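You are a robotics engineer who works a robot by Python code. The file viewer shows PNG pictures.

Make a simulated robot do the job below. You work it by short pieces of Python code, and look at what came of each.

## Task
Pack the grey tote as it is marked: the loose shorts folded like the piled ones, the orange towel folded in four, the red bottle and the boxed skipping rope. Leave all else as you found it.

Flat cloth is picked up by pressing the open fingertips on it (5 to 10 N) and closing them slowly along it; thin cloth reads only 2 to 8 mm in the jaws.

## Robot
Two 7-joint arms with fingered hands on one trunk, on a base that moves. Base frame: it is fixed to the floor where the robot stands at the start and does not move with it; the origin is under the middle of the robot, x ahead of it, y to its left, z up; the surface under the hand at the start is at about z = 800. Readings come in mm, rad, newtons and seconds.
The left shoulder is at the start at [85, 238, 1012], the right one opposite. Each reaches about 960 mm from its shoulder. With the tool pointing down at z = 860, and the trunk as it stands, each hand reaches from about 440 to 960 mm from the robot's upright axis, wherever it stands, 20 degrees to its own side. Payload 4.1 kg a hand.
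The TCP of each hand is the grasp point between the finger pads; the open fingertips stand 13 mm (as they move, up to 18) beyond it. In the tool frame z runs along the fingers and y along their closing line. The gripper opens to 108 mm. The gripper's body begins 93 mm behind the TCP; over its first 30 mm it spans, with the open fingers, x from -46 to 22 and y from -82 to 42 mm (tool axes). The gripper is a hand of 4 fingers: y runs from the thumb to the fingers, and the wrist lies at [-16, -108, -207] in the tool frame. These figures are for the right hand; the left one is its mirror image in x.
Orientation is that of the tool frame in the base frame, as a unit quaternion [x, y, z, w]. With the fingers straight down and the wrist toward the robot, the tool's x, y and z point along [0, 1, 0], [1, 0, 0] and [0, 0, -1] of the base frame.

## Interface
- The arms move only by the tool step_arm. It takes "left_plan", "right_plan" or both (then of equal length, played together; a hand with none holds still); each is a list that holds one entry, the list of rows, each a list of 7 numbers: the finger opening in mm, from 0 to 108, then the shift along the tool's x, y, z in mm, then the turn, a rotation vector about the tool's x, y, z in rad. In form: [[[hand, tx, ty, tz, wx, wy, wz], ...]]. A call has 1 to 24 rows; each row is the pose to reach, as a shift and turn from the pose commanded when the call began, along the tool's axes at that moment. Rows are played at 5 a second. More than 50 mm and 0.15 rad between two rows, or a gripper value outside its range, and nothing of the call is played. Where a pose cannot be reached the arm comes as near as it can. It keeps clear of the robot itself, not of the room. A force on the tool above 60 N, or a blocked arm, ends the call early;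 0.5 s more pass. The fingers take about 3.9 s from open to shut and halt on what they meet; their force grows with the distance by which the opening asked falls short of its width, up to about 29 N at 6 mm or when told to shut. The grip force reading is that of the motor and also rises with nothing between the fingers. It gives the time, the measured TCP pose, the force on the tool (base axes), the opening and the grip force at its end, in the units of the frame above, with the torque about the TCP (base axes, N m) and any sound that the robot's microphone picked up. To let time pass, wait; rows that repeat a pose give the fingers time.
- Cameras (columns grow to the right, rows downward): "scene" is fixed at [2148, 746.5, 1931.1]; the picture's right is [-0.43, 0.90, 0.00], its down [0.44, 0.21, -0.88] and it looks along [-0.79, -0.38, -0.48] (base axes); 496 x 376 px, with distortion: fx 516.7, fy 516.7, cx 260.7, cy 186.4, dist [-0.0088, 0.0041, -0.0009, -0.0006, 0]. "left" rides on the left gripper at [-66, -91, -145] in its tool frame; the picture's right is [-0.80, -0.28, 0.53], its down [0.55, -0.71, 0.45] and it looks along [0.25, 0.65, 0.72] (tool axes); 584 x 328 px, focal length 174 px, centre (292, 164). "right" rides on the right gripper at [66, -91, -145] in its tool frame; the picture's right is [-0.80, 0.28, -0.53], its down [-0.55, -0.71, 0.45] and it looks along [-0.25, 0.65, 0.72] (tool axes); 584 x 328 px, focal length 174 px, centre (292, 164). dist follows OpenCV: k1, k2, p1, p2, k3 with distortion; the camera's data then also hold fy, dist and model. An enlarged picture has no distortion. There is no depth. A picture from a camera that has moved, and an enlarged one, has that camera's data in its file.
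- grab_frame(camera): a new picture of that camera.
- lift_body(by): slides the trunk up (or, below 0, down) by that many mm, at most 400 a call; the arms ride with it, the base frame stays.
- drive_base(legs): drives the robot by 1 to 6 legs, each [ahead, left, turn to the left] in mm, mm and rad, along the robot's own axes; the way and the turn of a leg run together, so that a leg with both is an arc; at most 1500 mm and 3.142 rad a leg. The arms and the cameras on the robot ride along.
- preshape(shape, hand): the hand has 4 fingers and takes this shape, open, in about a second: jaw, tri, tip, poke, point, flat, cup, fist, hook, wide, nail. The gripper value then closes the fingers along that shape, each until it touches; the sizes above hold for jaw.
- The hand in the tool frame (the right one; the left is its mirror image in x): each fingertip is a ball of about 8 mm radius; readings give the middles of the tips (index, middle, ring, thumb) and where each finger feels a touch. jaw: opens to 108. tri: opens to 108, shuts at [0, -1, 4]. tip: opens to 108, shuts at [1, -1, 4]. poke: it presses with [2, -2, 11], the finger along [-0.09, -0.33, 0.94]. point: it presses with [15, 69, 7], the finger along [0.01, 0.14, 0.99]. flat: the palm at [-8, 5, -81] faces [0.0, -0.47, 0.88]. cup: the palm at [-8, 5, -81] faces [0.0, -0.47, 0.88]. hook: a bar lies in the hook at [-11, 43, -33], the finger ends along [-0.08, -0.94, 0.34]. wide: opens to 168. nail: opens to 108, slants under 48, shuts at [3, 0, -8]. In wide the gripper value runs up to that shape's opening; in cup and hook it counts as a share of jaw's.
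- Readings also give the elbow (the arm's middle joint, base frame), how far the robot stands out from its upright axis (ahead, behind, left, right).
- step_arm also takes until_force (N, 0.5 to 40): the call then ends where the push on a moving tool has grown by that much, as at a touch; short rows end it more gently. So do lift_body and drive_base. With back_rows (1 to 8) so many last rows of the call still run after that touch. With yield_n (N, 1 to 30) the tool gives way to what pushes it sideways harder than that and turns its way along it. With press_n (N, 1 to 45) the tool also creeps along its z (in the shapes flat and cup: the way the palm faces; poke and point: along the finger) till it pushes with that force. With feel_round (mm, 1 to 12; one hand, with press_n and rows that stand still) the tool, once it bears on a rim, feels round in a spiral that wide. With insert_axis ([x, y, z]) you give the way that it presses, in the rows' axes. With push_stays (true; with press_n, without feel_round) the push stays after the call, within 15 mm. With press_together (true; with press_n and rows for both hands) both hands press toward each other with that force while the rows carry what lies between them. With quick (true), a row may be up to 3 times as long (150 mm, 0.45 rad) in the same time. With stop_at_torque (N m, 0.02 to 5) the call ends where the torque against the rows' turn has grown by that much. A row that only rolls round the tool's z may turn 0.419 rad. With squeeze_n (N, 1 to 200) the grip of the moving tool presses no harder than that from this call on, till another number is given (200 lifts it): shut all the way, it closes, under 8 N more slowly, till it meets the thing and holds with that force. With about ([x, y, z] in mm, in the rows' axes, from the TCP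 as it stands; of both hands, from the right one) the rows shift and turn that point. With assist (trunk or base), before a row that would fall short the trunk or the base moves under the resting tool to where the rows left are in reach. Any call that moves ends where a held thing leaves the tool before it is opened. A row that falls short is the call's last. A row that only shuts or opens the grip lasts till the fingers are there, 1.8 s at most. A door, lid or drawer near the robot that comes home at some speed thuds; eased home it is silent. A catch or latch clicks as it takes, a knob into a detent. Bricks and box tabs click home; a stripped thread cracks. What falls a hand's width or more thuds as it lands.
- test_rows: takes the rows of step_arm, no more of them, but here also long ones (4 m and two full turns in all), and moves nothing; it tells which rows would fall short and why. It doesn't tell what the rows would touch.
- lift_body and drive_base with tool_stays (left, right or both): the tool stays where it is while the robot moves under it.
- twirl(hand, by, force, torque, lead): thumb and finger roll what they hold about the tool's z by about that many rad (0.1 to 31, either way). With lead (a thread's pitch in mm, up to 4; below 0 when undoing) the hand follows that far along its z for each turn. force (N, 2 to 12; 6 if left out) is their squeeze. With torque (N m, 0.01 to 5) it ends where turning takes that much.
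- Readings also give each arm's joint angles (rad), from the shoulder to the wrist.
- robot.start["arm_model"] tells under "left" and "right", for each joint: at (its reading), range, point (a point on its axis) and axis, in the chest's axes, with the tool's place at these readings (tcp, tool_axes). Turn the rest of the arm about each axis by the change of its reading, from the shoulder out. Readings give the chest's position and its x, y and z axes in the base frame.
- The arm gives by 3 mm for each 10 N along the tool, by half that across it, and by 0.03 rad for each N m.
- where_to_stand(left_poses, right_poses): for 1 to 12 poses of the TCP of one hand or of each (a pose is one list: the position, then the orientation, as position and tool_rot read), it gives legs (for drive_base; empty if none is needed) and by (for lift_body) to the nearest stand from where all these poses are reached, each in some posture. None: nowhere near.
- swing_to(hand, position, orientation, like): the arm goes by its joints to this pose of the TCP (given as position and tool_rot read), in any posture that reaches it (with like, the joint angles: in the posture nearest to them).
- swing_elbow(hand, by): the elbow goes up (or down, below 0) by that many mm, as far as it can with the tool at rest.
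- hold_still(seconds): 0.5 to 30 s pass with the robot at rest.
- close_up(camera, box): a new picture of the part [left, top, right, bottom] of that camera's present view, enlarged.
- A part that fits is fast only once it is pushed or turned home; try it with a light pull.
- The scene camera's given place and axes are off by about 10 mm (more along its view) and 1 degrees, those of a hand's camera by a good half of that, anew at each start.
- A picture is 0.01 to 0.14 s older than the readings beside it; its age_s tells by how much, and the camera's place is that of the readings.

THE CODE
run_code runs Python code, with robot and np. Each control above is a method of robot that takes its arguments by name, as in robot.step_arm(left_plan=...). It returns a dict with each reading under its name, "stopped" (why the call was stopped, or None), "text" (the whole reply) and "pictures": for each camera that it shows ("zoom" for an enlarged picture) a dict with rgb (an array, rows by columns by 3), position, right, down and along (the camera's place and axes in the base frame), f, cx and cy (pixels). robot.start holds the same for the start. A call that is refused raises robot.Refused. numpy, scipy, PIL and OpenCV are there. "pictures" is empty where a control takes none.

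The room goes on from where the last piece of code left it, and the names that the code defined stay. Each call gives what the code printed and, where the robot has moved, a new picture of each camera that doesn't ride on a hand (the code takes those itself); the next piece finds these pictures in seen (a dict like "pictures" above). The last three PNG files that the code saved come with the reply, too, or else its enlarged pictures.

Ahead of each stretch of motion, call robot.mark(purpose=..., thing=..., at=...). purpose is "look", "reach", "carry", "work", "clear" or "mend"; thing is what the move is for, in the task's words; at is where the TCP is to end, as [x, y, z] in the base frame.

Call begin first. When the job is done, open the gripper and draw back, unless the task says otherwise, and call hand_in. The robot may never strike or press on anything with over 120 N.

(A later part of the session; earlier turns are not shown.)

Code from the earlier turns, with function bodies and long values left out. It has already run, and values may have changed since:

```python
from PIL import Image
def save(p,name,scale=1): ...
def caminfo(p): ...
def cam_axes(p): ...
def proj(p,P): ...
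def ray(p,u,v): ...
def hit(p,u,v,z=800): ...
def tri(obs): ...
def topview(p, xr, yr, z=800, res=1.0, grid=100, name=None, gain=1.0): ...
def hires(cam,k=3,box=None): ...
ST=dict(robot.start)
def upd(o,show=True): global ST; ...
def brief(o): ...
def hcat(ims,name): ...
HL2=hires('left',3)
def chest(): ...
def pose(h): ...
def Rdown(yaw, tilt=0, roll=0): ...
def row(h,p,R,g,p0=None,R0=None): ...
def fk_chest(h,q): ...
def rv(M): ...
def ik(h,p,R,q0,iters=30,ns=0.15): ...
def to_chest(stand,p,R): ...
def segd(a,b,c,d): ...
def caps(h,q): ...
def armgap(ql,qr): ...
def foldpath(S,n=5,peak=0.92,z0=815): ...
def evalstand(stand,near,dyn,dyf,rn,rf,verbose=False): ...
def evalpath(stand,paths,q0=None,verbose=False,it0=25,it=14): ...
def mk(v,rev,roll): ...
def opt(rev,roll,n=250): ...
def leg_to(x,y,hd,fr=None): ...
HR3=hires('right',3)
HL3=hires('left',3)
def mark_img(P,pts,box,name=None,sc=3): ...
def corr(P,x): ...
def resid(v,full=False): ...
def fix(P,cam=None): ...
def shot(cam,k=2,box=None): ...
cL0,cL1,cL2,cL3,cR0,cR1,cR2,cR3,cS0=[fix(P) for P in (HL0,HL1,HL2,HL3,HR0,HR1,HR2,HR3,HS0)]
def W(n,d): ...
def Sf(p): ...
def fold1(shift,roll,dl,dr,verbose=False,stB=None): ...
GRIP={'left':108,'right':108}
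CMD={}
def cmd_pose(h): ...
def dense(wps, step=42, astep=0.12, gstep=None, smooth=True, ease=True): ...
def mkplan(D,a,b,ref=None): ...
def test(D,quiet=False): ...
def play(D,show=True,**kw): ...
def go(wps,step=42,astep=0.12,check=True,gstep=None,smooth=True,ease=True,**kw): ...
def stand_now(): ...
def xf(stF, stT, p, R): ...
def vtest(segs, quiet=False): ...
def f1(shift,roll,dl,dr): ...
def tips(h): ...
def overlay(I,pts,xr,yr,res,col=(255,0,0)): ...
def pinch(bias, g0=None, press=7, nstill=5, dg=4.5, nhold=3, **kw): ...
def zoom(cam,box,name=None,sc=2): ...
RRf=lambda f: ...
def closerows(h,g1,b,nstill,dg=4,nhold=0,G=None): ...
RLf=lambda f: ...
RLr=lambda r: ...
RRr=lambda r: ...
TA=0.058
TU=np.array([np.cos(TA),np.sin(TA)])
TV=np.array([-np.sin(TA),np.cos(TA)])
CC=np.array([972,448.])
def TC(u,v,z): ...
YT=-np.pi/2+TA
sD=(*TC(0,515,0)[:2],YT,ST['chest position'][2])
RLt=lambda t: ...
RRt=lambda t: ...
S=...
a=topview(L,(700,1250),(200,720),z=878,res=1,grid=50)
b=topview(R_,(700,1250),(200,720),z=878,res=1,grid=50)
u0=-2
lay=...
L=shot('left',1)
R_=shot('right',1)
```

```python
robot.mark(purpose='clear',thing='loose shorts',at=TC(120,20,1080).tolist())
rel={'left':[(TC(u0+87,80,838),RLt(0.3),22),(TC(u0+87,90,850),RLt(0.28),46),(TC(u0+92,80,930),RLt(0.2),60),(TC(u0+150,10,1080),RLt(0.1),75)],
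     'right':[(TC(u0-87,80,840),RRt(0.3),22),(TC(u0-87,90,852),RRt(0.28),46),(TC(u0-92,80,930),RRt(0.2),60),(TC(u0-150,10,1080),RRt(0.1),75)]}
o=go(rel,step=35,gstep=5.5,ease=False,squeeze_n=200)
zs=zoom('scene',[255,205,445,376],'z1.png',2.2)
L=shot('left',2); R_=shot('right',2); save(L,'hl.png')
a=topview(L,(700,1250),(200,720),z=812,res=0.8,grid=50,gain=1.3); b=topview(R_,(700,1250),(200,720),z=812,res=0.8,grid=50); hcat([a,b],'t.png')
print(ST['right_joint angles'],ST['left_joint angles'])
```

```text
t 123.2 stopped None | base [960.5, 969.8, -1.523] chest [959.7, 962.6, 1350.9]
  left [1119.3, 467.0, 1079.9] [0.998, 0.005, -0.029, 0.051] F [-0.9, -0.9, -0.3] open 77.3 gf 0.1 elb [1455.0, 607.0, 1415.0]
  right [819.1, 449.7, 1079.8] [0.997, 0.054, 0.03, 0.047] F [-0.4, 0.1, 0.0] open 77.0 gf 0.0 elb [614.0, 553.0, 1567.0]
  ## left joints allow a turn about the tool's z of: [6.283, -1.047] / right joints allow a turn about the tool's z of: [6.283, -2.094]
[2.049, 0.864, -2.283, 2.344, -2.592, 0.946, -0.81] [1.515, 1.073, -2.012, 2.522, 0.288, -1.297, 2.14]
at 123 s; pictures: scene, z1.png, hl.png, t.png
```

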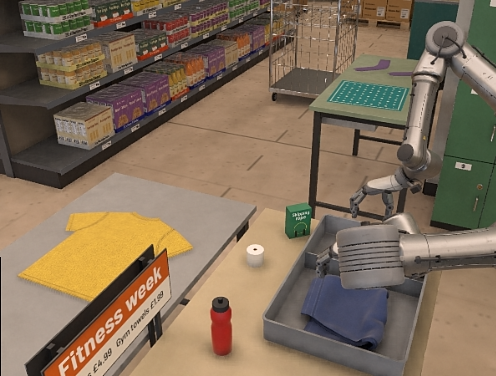

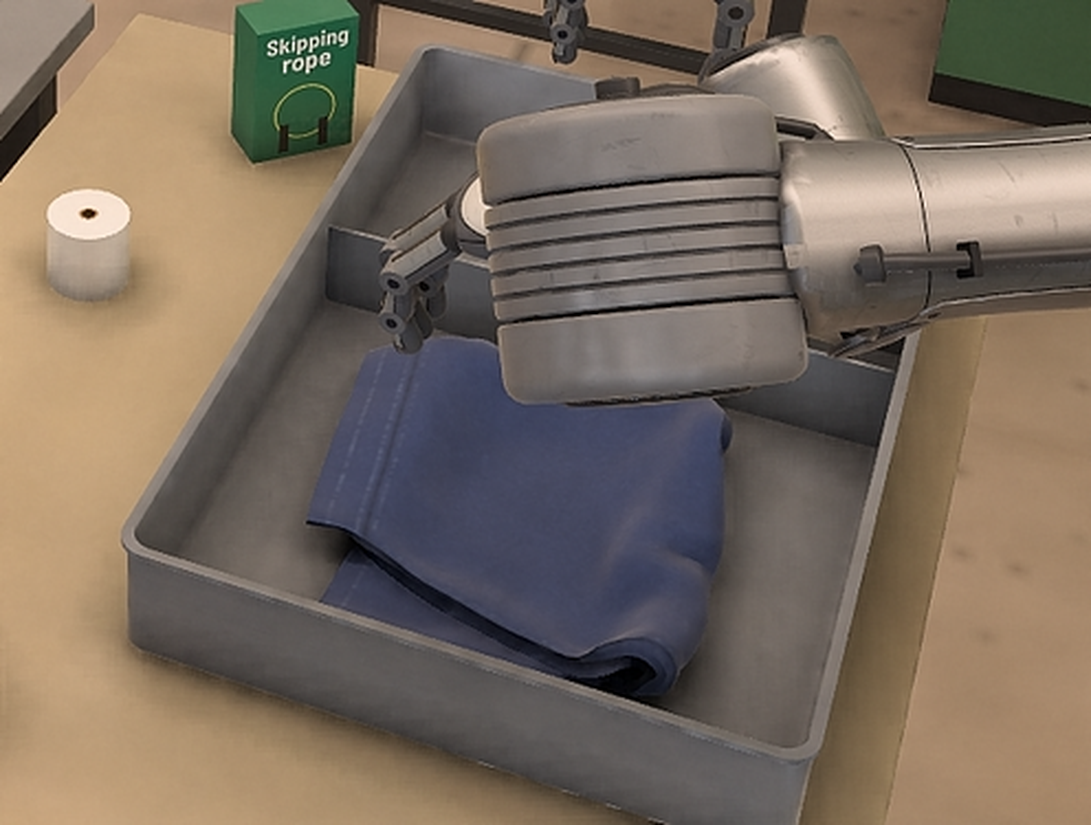

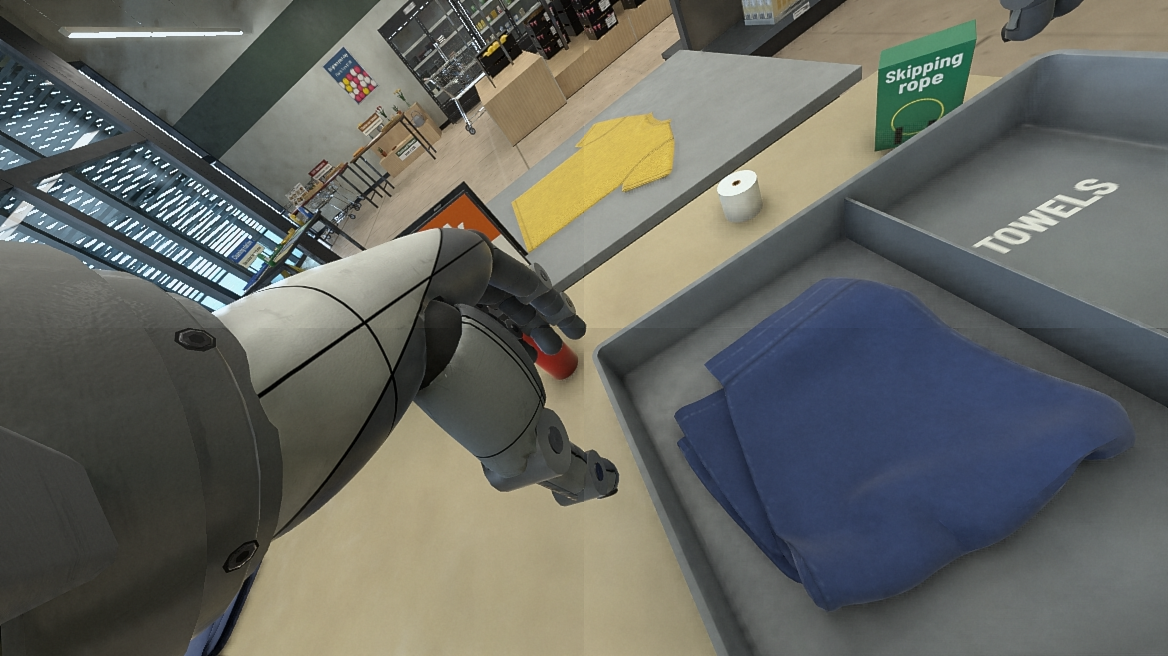

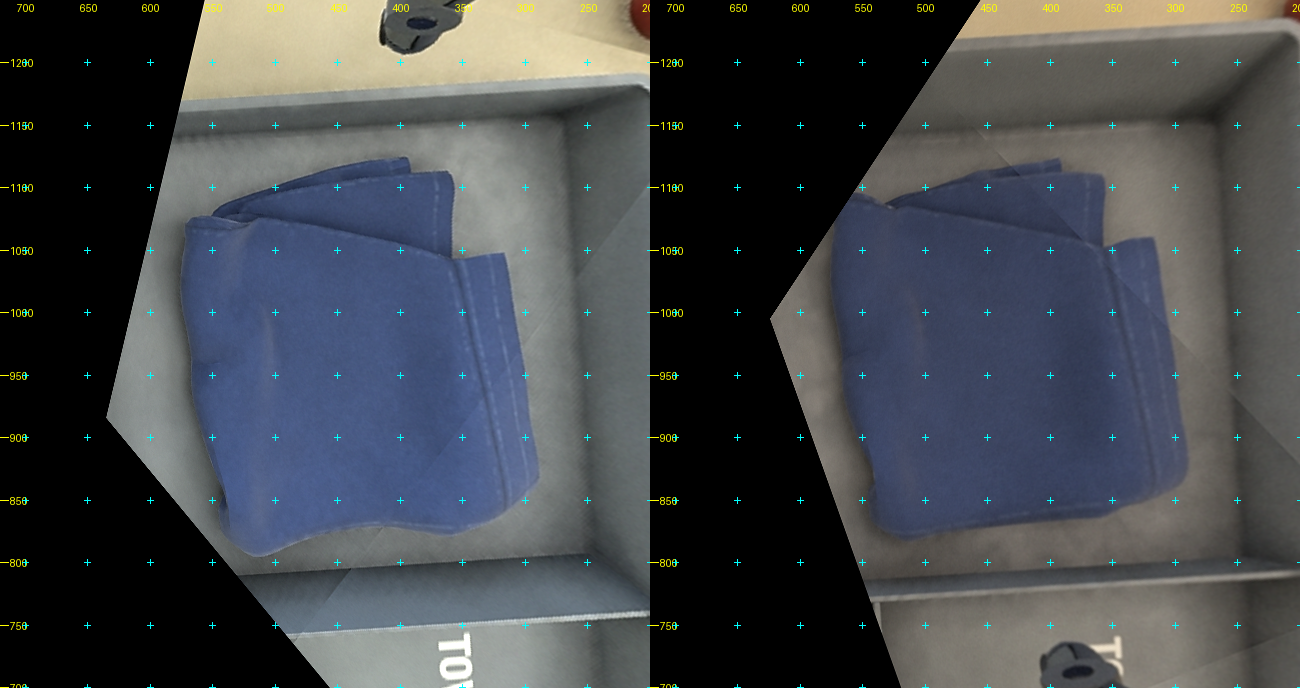

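```python
robot.mark(purpose='reach',thing='orange towel',at=[2300,560,1000])
o=upd(robot.drive_base(legs=[leg_to(2130,1085,-1.51)]),False)
o=upd(robot.lift_body(by=-100))
TL=shot('left',3); TR=shot('right',3); save(TL,'hl.png'); save(TR,'hr.png')
a=topview(TL,(2000,2380),(360,700),z=825,res=0.5,grid=50,gain=1.1); b=topview(TR,(2000,2380),(360,700),z=825,res=0.5,grid=50); hcat([a,b],'t.png')
```

```text
t 131.6 stopped None | base [2119.1, 1077.4, -1.527] chest [2121.2, 1071.2, 1251.8]
  left [2279.8, 574.8, 980.4] [0.998, 0.004, -0.029, 0.052] F [-0.9, 0.1, -0.4] open 77.3 gf 0.2 elb [2616.1, 714.0, 1316.0]
  right [1980.0, 557.7, 980.8] [0.997, 0.054, 0.03, 0.048] F [-1.2, 0.9, 1.4] open 77.0 gf 0.1 elb [1774.0, 661.0, 1467.0]
at 132 s; pictures: scene, hl.png, hr.png, t.png
```

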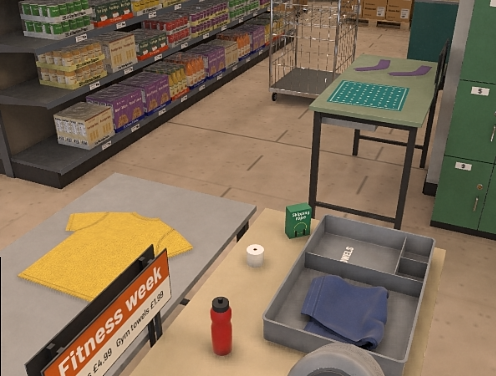

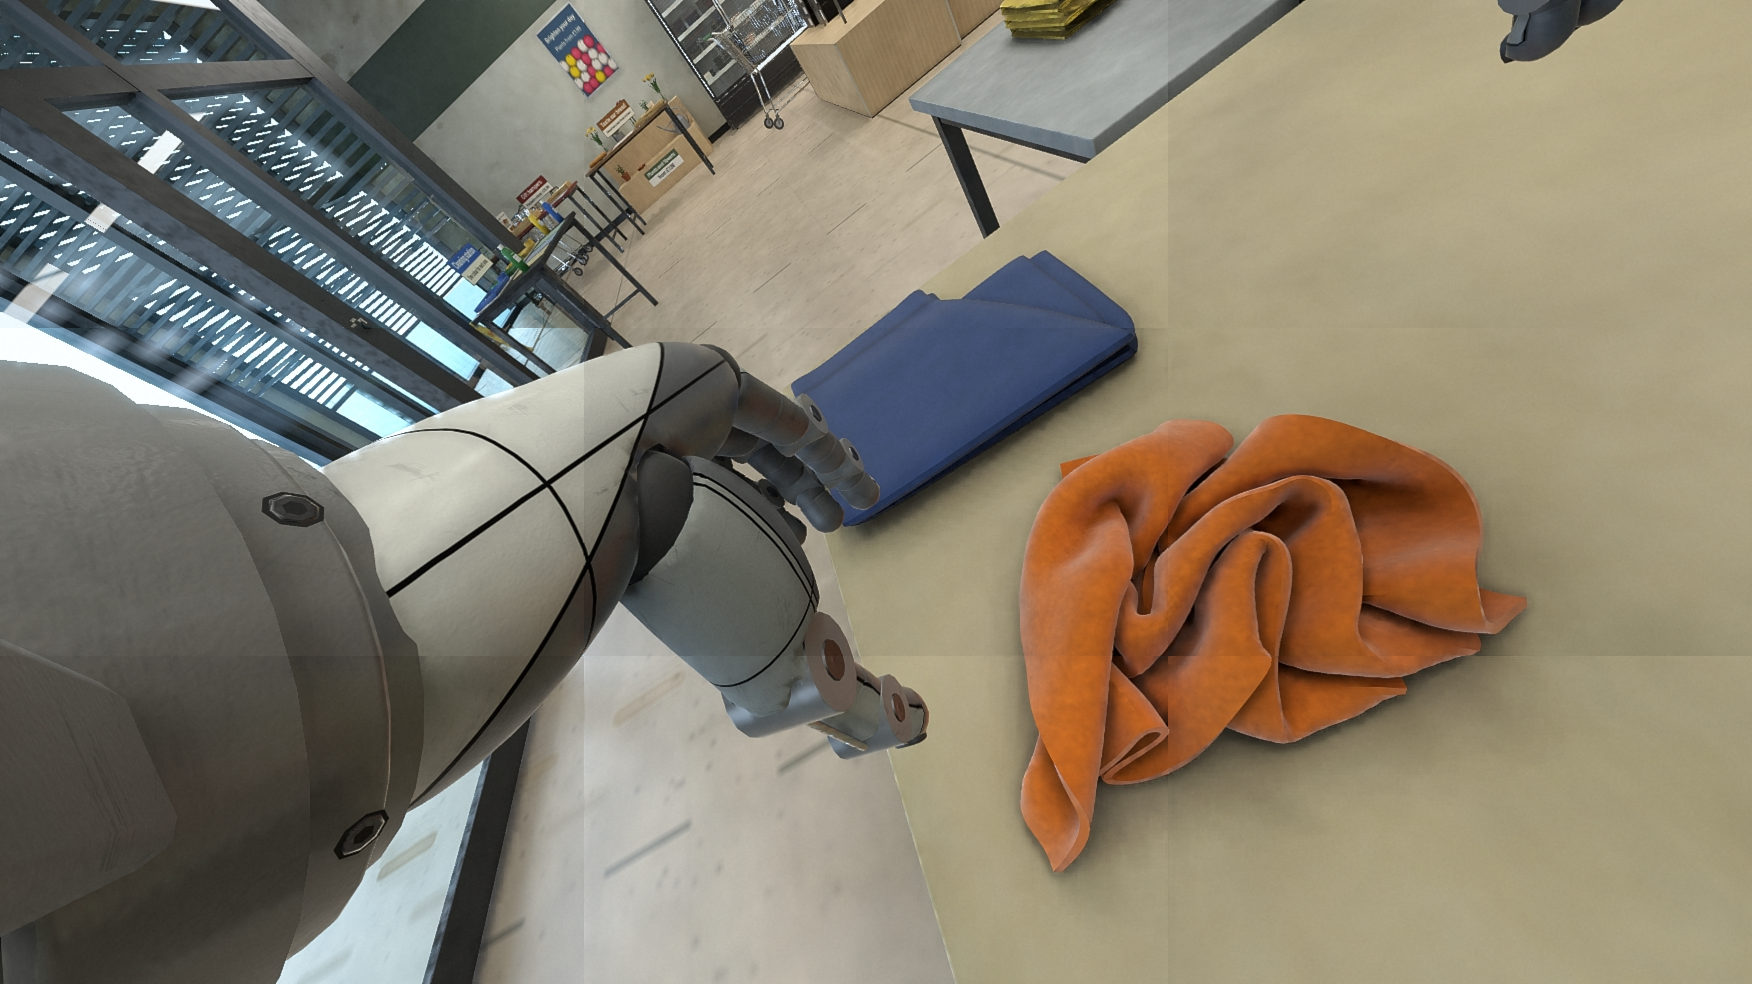

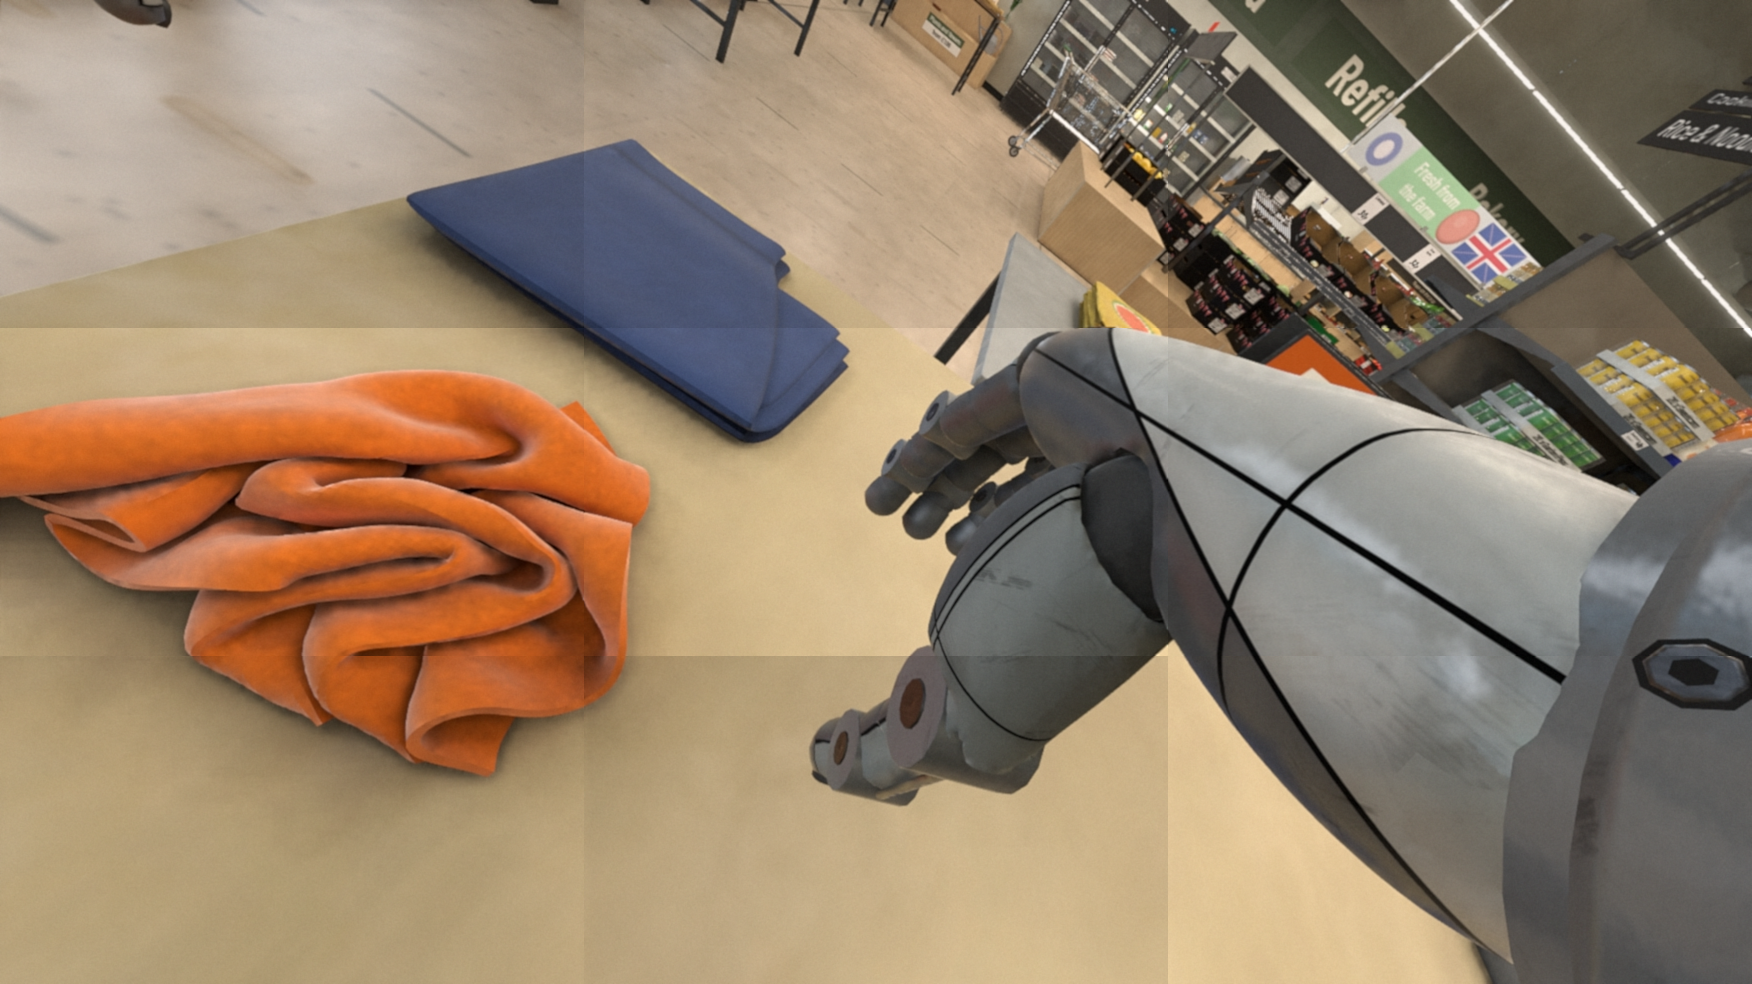

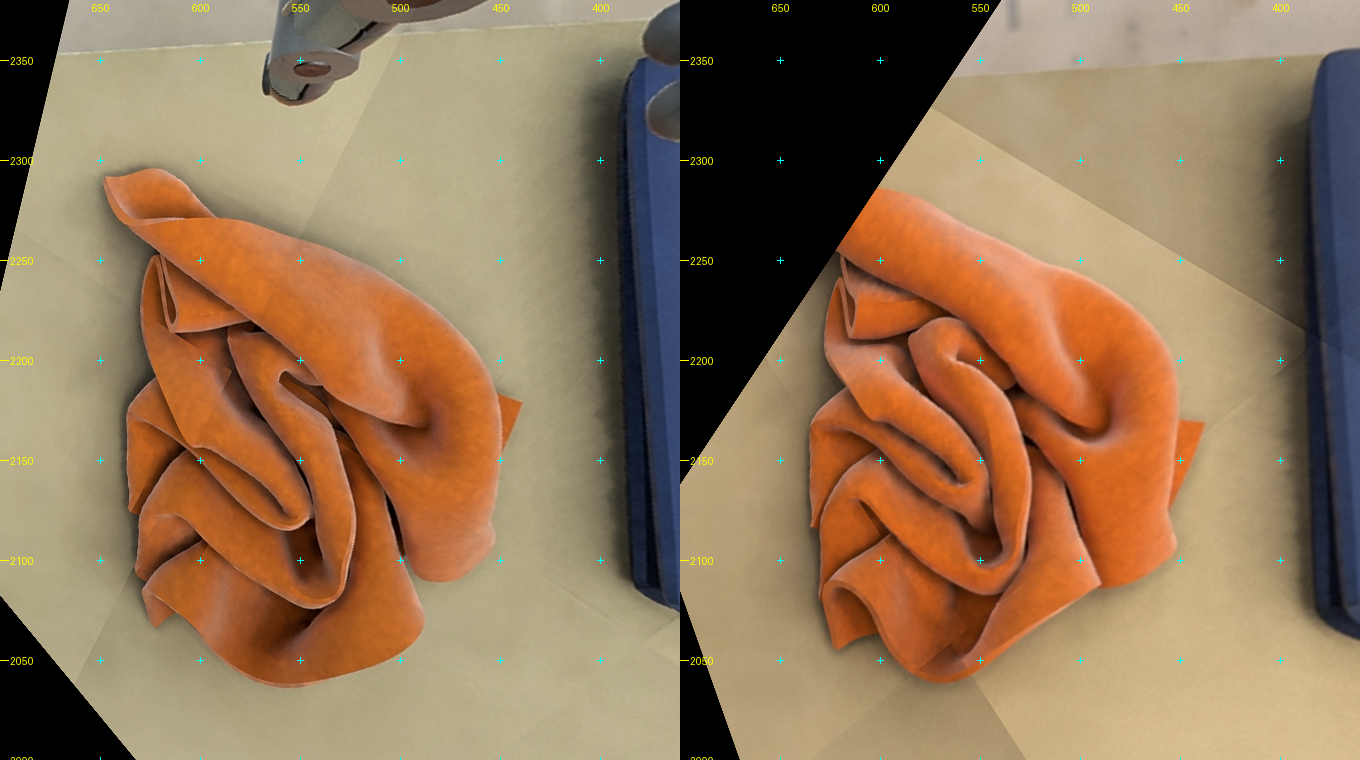

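```python
Z1=zoom('left',[335,195,435,295],'z1.png',2.6); Z2=zoom('left',[415,130,520,255],'z2.png',2.6); Z3=zoom('right',[95,120,225,265],'z3.png',2.6)
```

```text
at 132 s; pictures: z1.png, z2.png, z3.png
```

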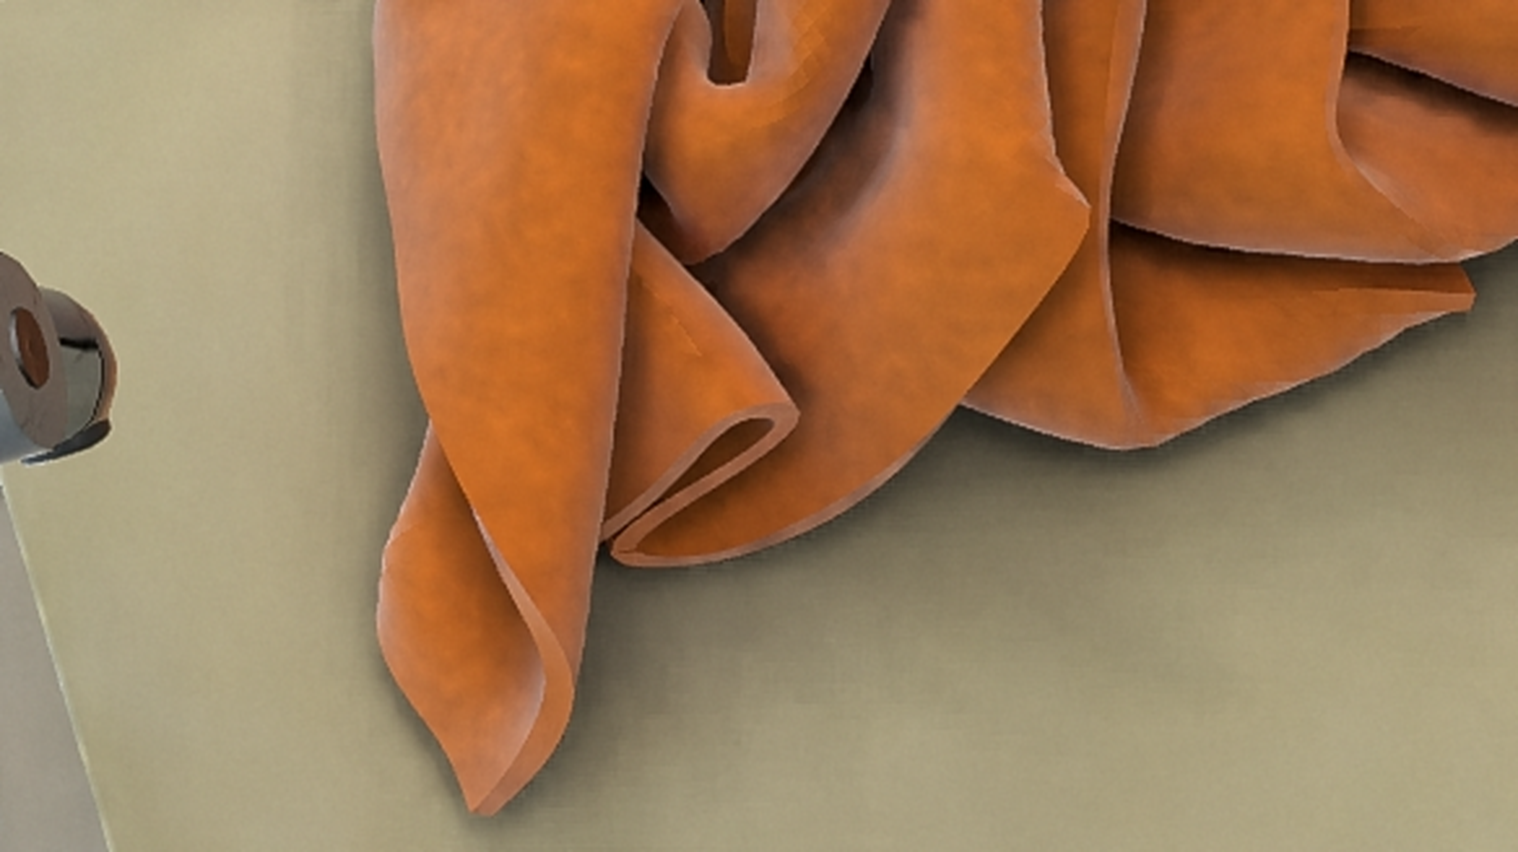

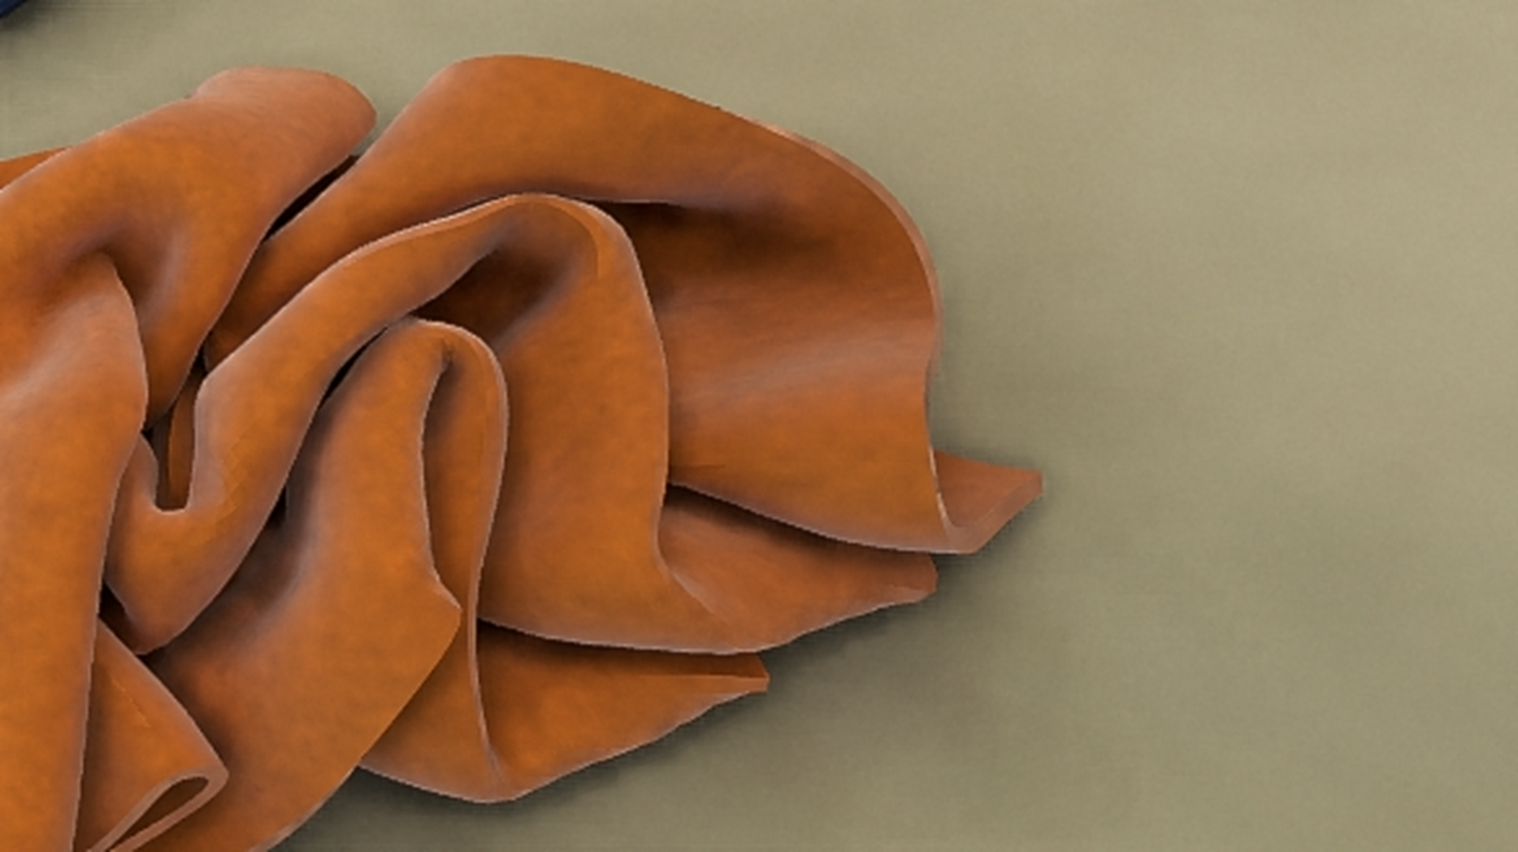

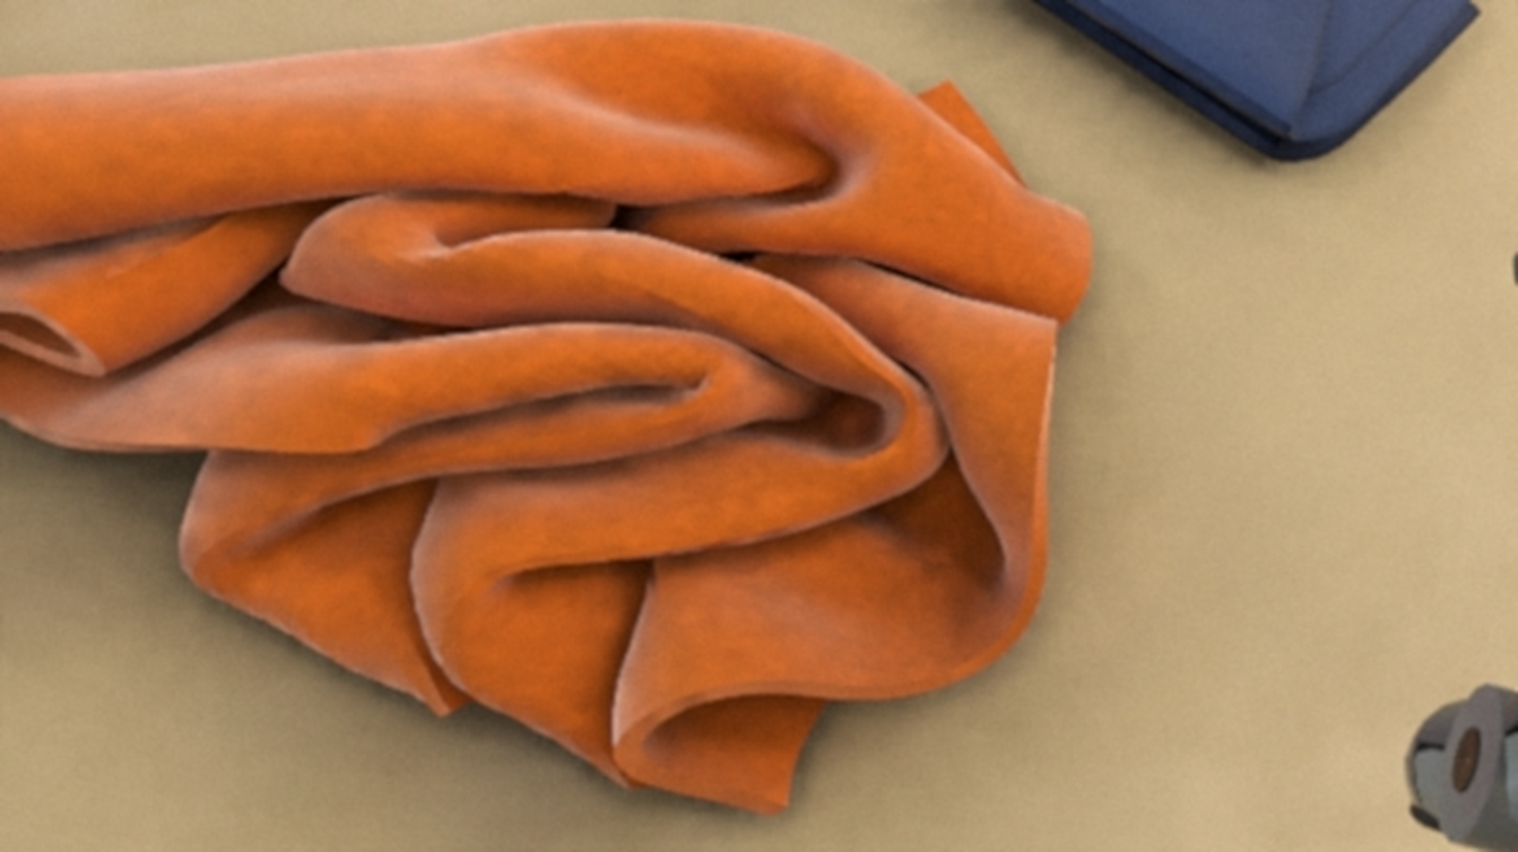

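```python
Image.fromarray(HL2['rgb'][640:984,560:900]).resize((1020,1032),Image.LANCZOS).save('z1.png')
Image.fromarray(HR3['rgb'][130:400,0:240]).resize((960,1080),Image.LANCZOS).save('z2.png')
Image.fromarray(HL3['rgb'][460:680,840:1100]).resize((1040,880),Image.LANCZOS).save('z3.png')
```

```text
at 132 s; pictures: z1.png, z2.png, z3.png
```

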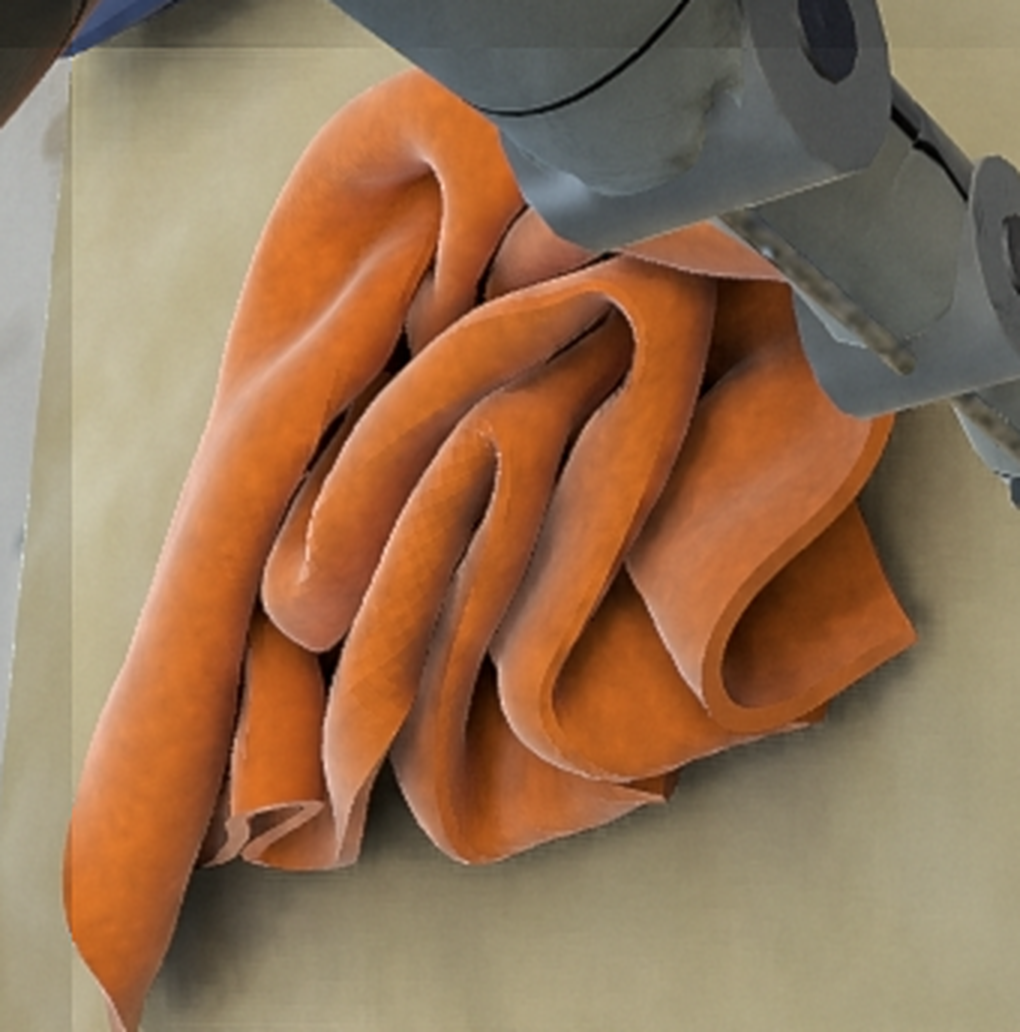

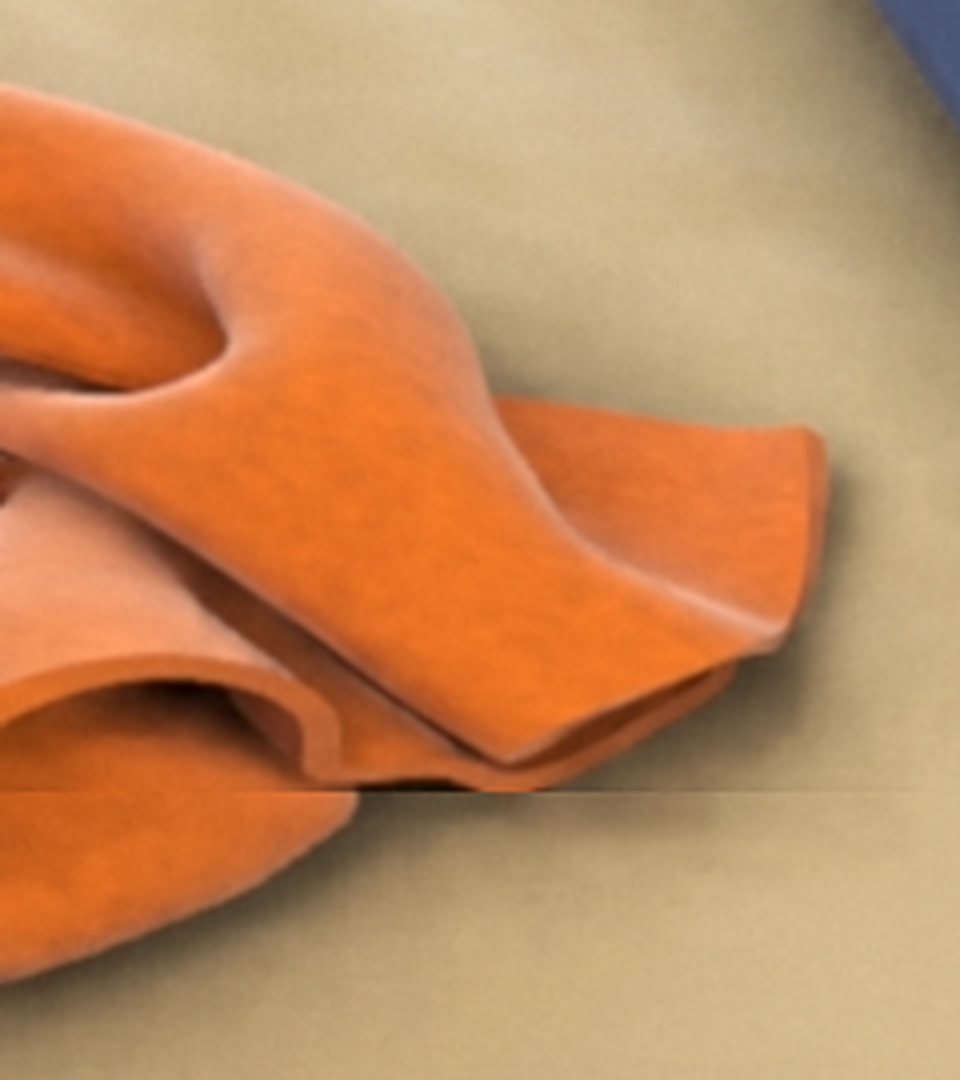

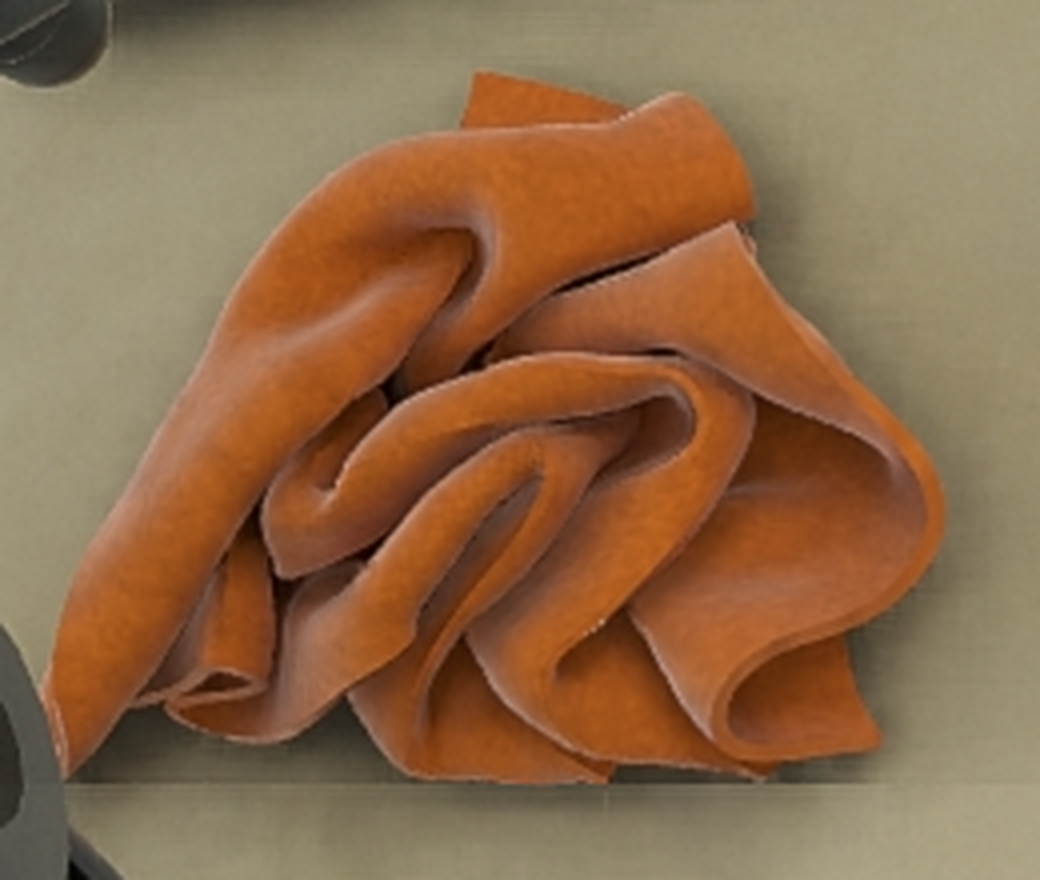

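```python
def zp_(Z,u,v,s): return (Z,u/s,v/s)
L2z=lambda u,v:(cL2,560+u/3,640+v/3); R3z=lambda u,v:(cR3,u/4,130+v/4); L3z=lambda u,v:(cL3,840+u/4,460+v/4)
F={'B':[zp_(Z2,1042,482,2.6),zp_(Z3,787,809,2.6),L2z(914,636),L3z(880,745)],
   'Bcurl_bottom':[zp_(Z2,965,550,2.6),zp_(Z3,632,784,2.6),L2z(735,730),L3z(740,757)],
   'Bcurl_top':[zp_(Z2,935,460,2.6),zp_(Z3,665,715,2.6),L2z(745,600),L3z(745,668)],
   'bulge':[zp_(Z2,915,220,2.6),zp_(Z3,1035,610,2.6),L3z(942,515)],
   'arch':[zp_(Z3,1055,322,2.6),L3z(733,224),R3z(300,690)],
   'C':[(TL,1061,464),zp_(Z3,948,82,2.6),L3z(476,74),R3z(815,430)],
   'Cfold':[zp_(Z3,1085,212,2.6),L3z(680,94),R3z(775,640)],
   'A':[zp_(Z1,480,812,2.6),(cL2,603,983)],
   'tip1':[zp_(Z2,767,685,2.6),zp_(Z3,445,713,2.6),L2z(665,798)],
   'tip2':[zp_(Z2,936,575,2.6),L2z(822,718),L3z(768,776)],
   'loop':[zp_(Z1,797,410,2.6),zp_(Z3,103,372,2.6),L2z(322,803)]}
for n in F: print(n,*tri(F[n]))
print('Cedge',hit(Z3,1025/2.6,185/2.6,815),'Bedge',hit(Z3,822/2.6,702/2.6,803))
```

```text
B [2057.6  620.1  806.4] [0.4 1.4 0.8 1.1]
Bcurl_bottom [2084.3  629.4  828.3] [1.9 3.  3.2 1.4]
Bcurl_top [2081.1  613.6  833.2] [2.7 6.8 5.5 2.6]
bulge [2039.4  569.5  825.4] [3.8 7.  3.2]
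arch [2084.6  501.   841. ] [1.2 0.7 0.8]
C [2176.6  425.6  807.7] [0.7 0.5 1.1 0.8]
Cfold [2109.6  446.5  817.7] [0.9 2.  1.4]
A [2295.6  644.2  803. ] [0.6 0.6]
tip1 [2121.2  633.4  811.6] [0.2 0.6 0.6]
tip2 [2083.3  628.3  806.1] [1.7 0.7 1. ]
loop [2214.2  613.9  819.6] [1.3 1.  1.7]
Cedge [2129.93609923  448.17735577  815.        ] Bedge [2067.70382043  597.33142013  803.        ]
at 132 s; pictures: none, as the robot has not moved
```

```python
RA=Rdown(-0.55)
w={'left':[([2280,605,900],Rdown(-0.8),55),([2280,618,865],RA,48)]}
w2={'left':w['left']+[([2280,618,813],RA,48),([2250,590,950],Rdown(-0.7),0),([2200,520,1100],Rdown(-1.2,0.3),0),([2180,480,1280],Rdown(-1.6,0.7),0)]}
if test(dense(w2)):
    robot.mark(purpose='reach',thing='orange towel',at=[2280,618,813])
    o=go(w,step=35)
    L=shot('left',2); R_=shot('right',2); save(L,'hl.png')
    xr,yr=(2180,2360),(540,700)
    a=overlay(topview(L,xr,yr,z=808,res=0.3,grid=20,gain=1.1),tips('left'),xr,yr,0.3); b=overlay(topview(TL,xr,yr,z=808,res=0.3,grid=20),tips('left'),xr,yr,0.3); hcat([a,b],'t.png')
    print(ST['left_joint angles'])
```

```text
rows 27 : every row is in reach
t 134.7 stopped None | base [2119.1, 1077.4, -1.527] chest [2120.7, 1070.4, 1250.8]
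  left [2280.2, 617.2, 864.3] [0.874, 0.486, -0.001, -0.002] F [-3.3, -1.0, 1.9] open 48.8 gf 0.1 elb [2513.0, 650.0, 1201.0]
  right [1979.6, 557.0, 980.0] [0.997, 0.054, 0.031, 0.047] F [0.2, -0.6, 0.8] open 77.0 gf 0.1 elb [1774.0, 661.0, 1467.0]
  ## left joints allow a turn about the tool's z of: [6.283, 0.0]
[1.309, 0.675, -1.845, 2.332, 0.918, -1.848, 3.014]
at 135 s; pictures: scene, hl.png, t.png
```

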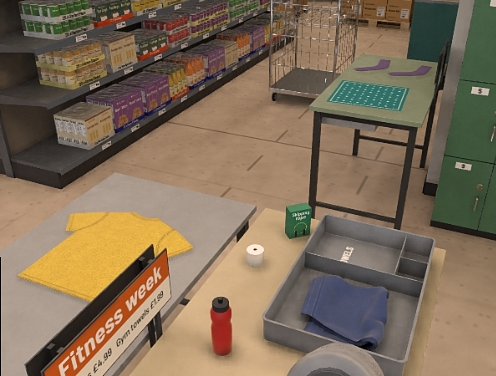

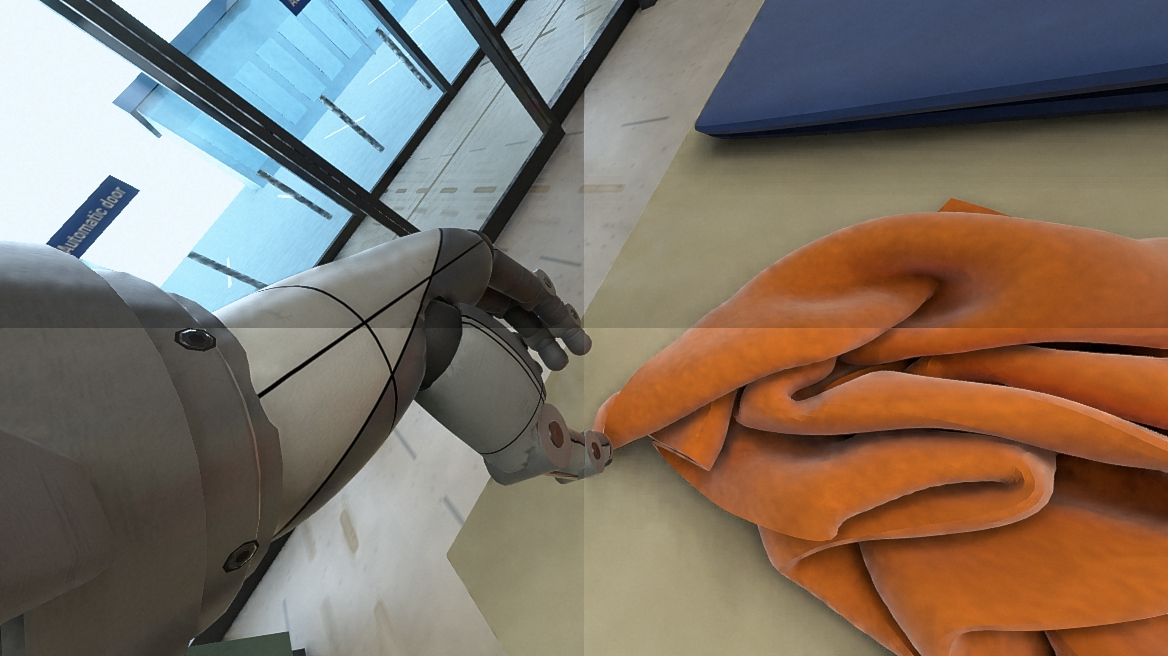

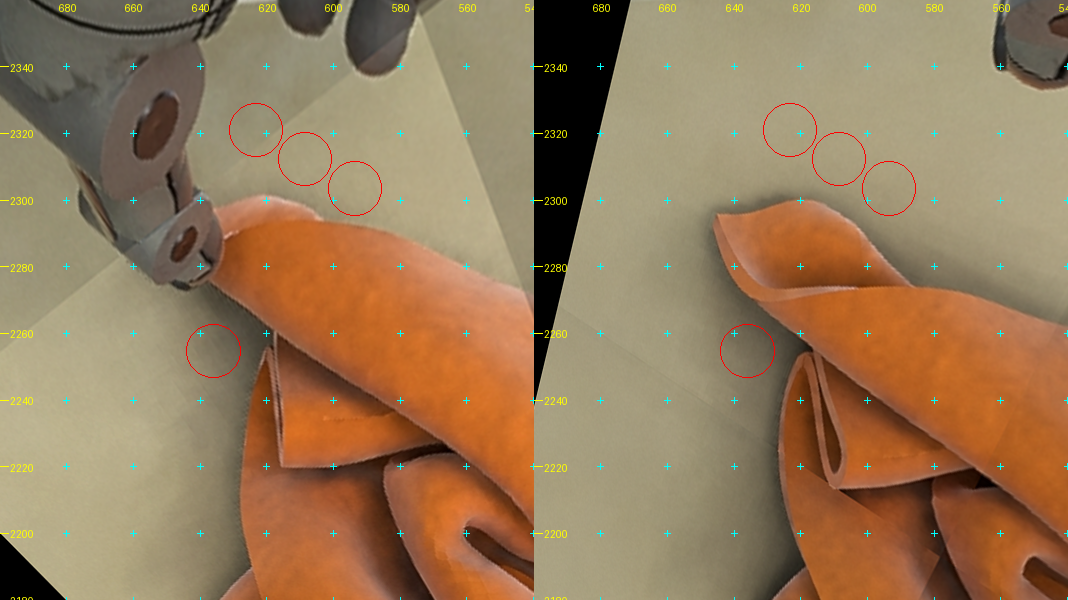

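```python
o=go({'left':[([2282,620,817],RA,48)]},step=20,show=False)
o=upd(robot.step_arm(left_plan=closerows('left',0,0,2,dg=5,nhold=2),press_n=5,squeeze_n=20)); GRIP['left']=0; CMD.clear()
print(ST['left_fingertips'])
zoom('left',[230,130,390,260],'z1.png')
robot.mark(purpose='work',thing='orange towel',at=[2180,500,1280])
o=go({'left':[([2280,617,845],RA,0),([2255,590,930],Rdown(-0.75),0)]},step=[15,28])
print(ST['left_fingertips'],ST['left_joint angles'])
L=shot('left',1); R_=shot('right',2); save(L,'hl.png',2); save(R_,'hr.png')
```

```text
t 140.3 stopped None | base [2119.1, 1077.4, -1.527] chest [2120.4, 1071.0, 1250.8]
  left [2281.9, 619.2, 812.7] [0.874, 0.486, -0.001, 0.0] F [-3.0, -1.1, 5.2] open 9.2 gf 20.4 elb [2509.0, 657.0, 1163.0]
  right [1979.5, 557.6, 980.1] [0.997, 0.054, 0.031, 0.047] F [0.4, -0.9, 1.2] open 77.0 gf 0.1 elb [1774.0, 661.0, 1466.0]
  ## left joints allow a turn about the tool's z of: [6.283, -0.175]
[[-9.1, 14.3, 4.2], [9.8, 10.2, 1.8], [27.4, 9.1, -0.1], [-2.4, -1.5, -0.5]]
t 143.0 stopped None | base [2119.1, 1077.4, -1.527] chest [2120.4, 1070.3, 1252.4]
  left [2255.5, 589.5, 928.0] [0.915, 0.403, 0.002, -0.002] F [-1.9, -0.8, -0.7] open 6.7 gf 20.2 elb [2508.0, 642.0, 1250.0]
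  right [1979.5, 557.3, 979.8] [0.997, 0.054, 0.031, 0.047] F [-0.3, -0.7, 0.5] open 77.0 gf 0.0 elb [1774.0, 660.0, 1466.0]
  ## left joints allow a turn about the tool's z of: [6.283, -0.175]
[[-10.5, 13.1, 4.4], [10.8, 8.6, 3.2], [27.2, 6.8, 0.5], [-2.4, -1.5, -0.5]] [1.428, 0.7, -1.77, 2.368, 0.958, -1.831, 2.812]
at 143 s; pictures: scene, z1.png, hl.png, hr.png
```

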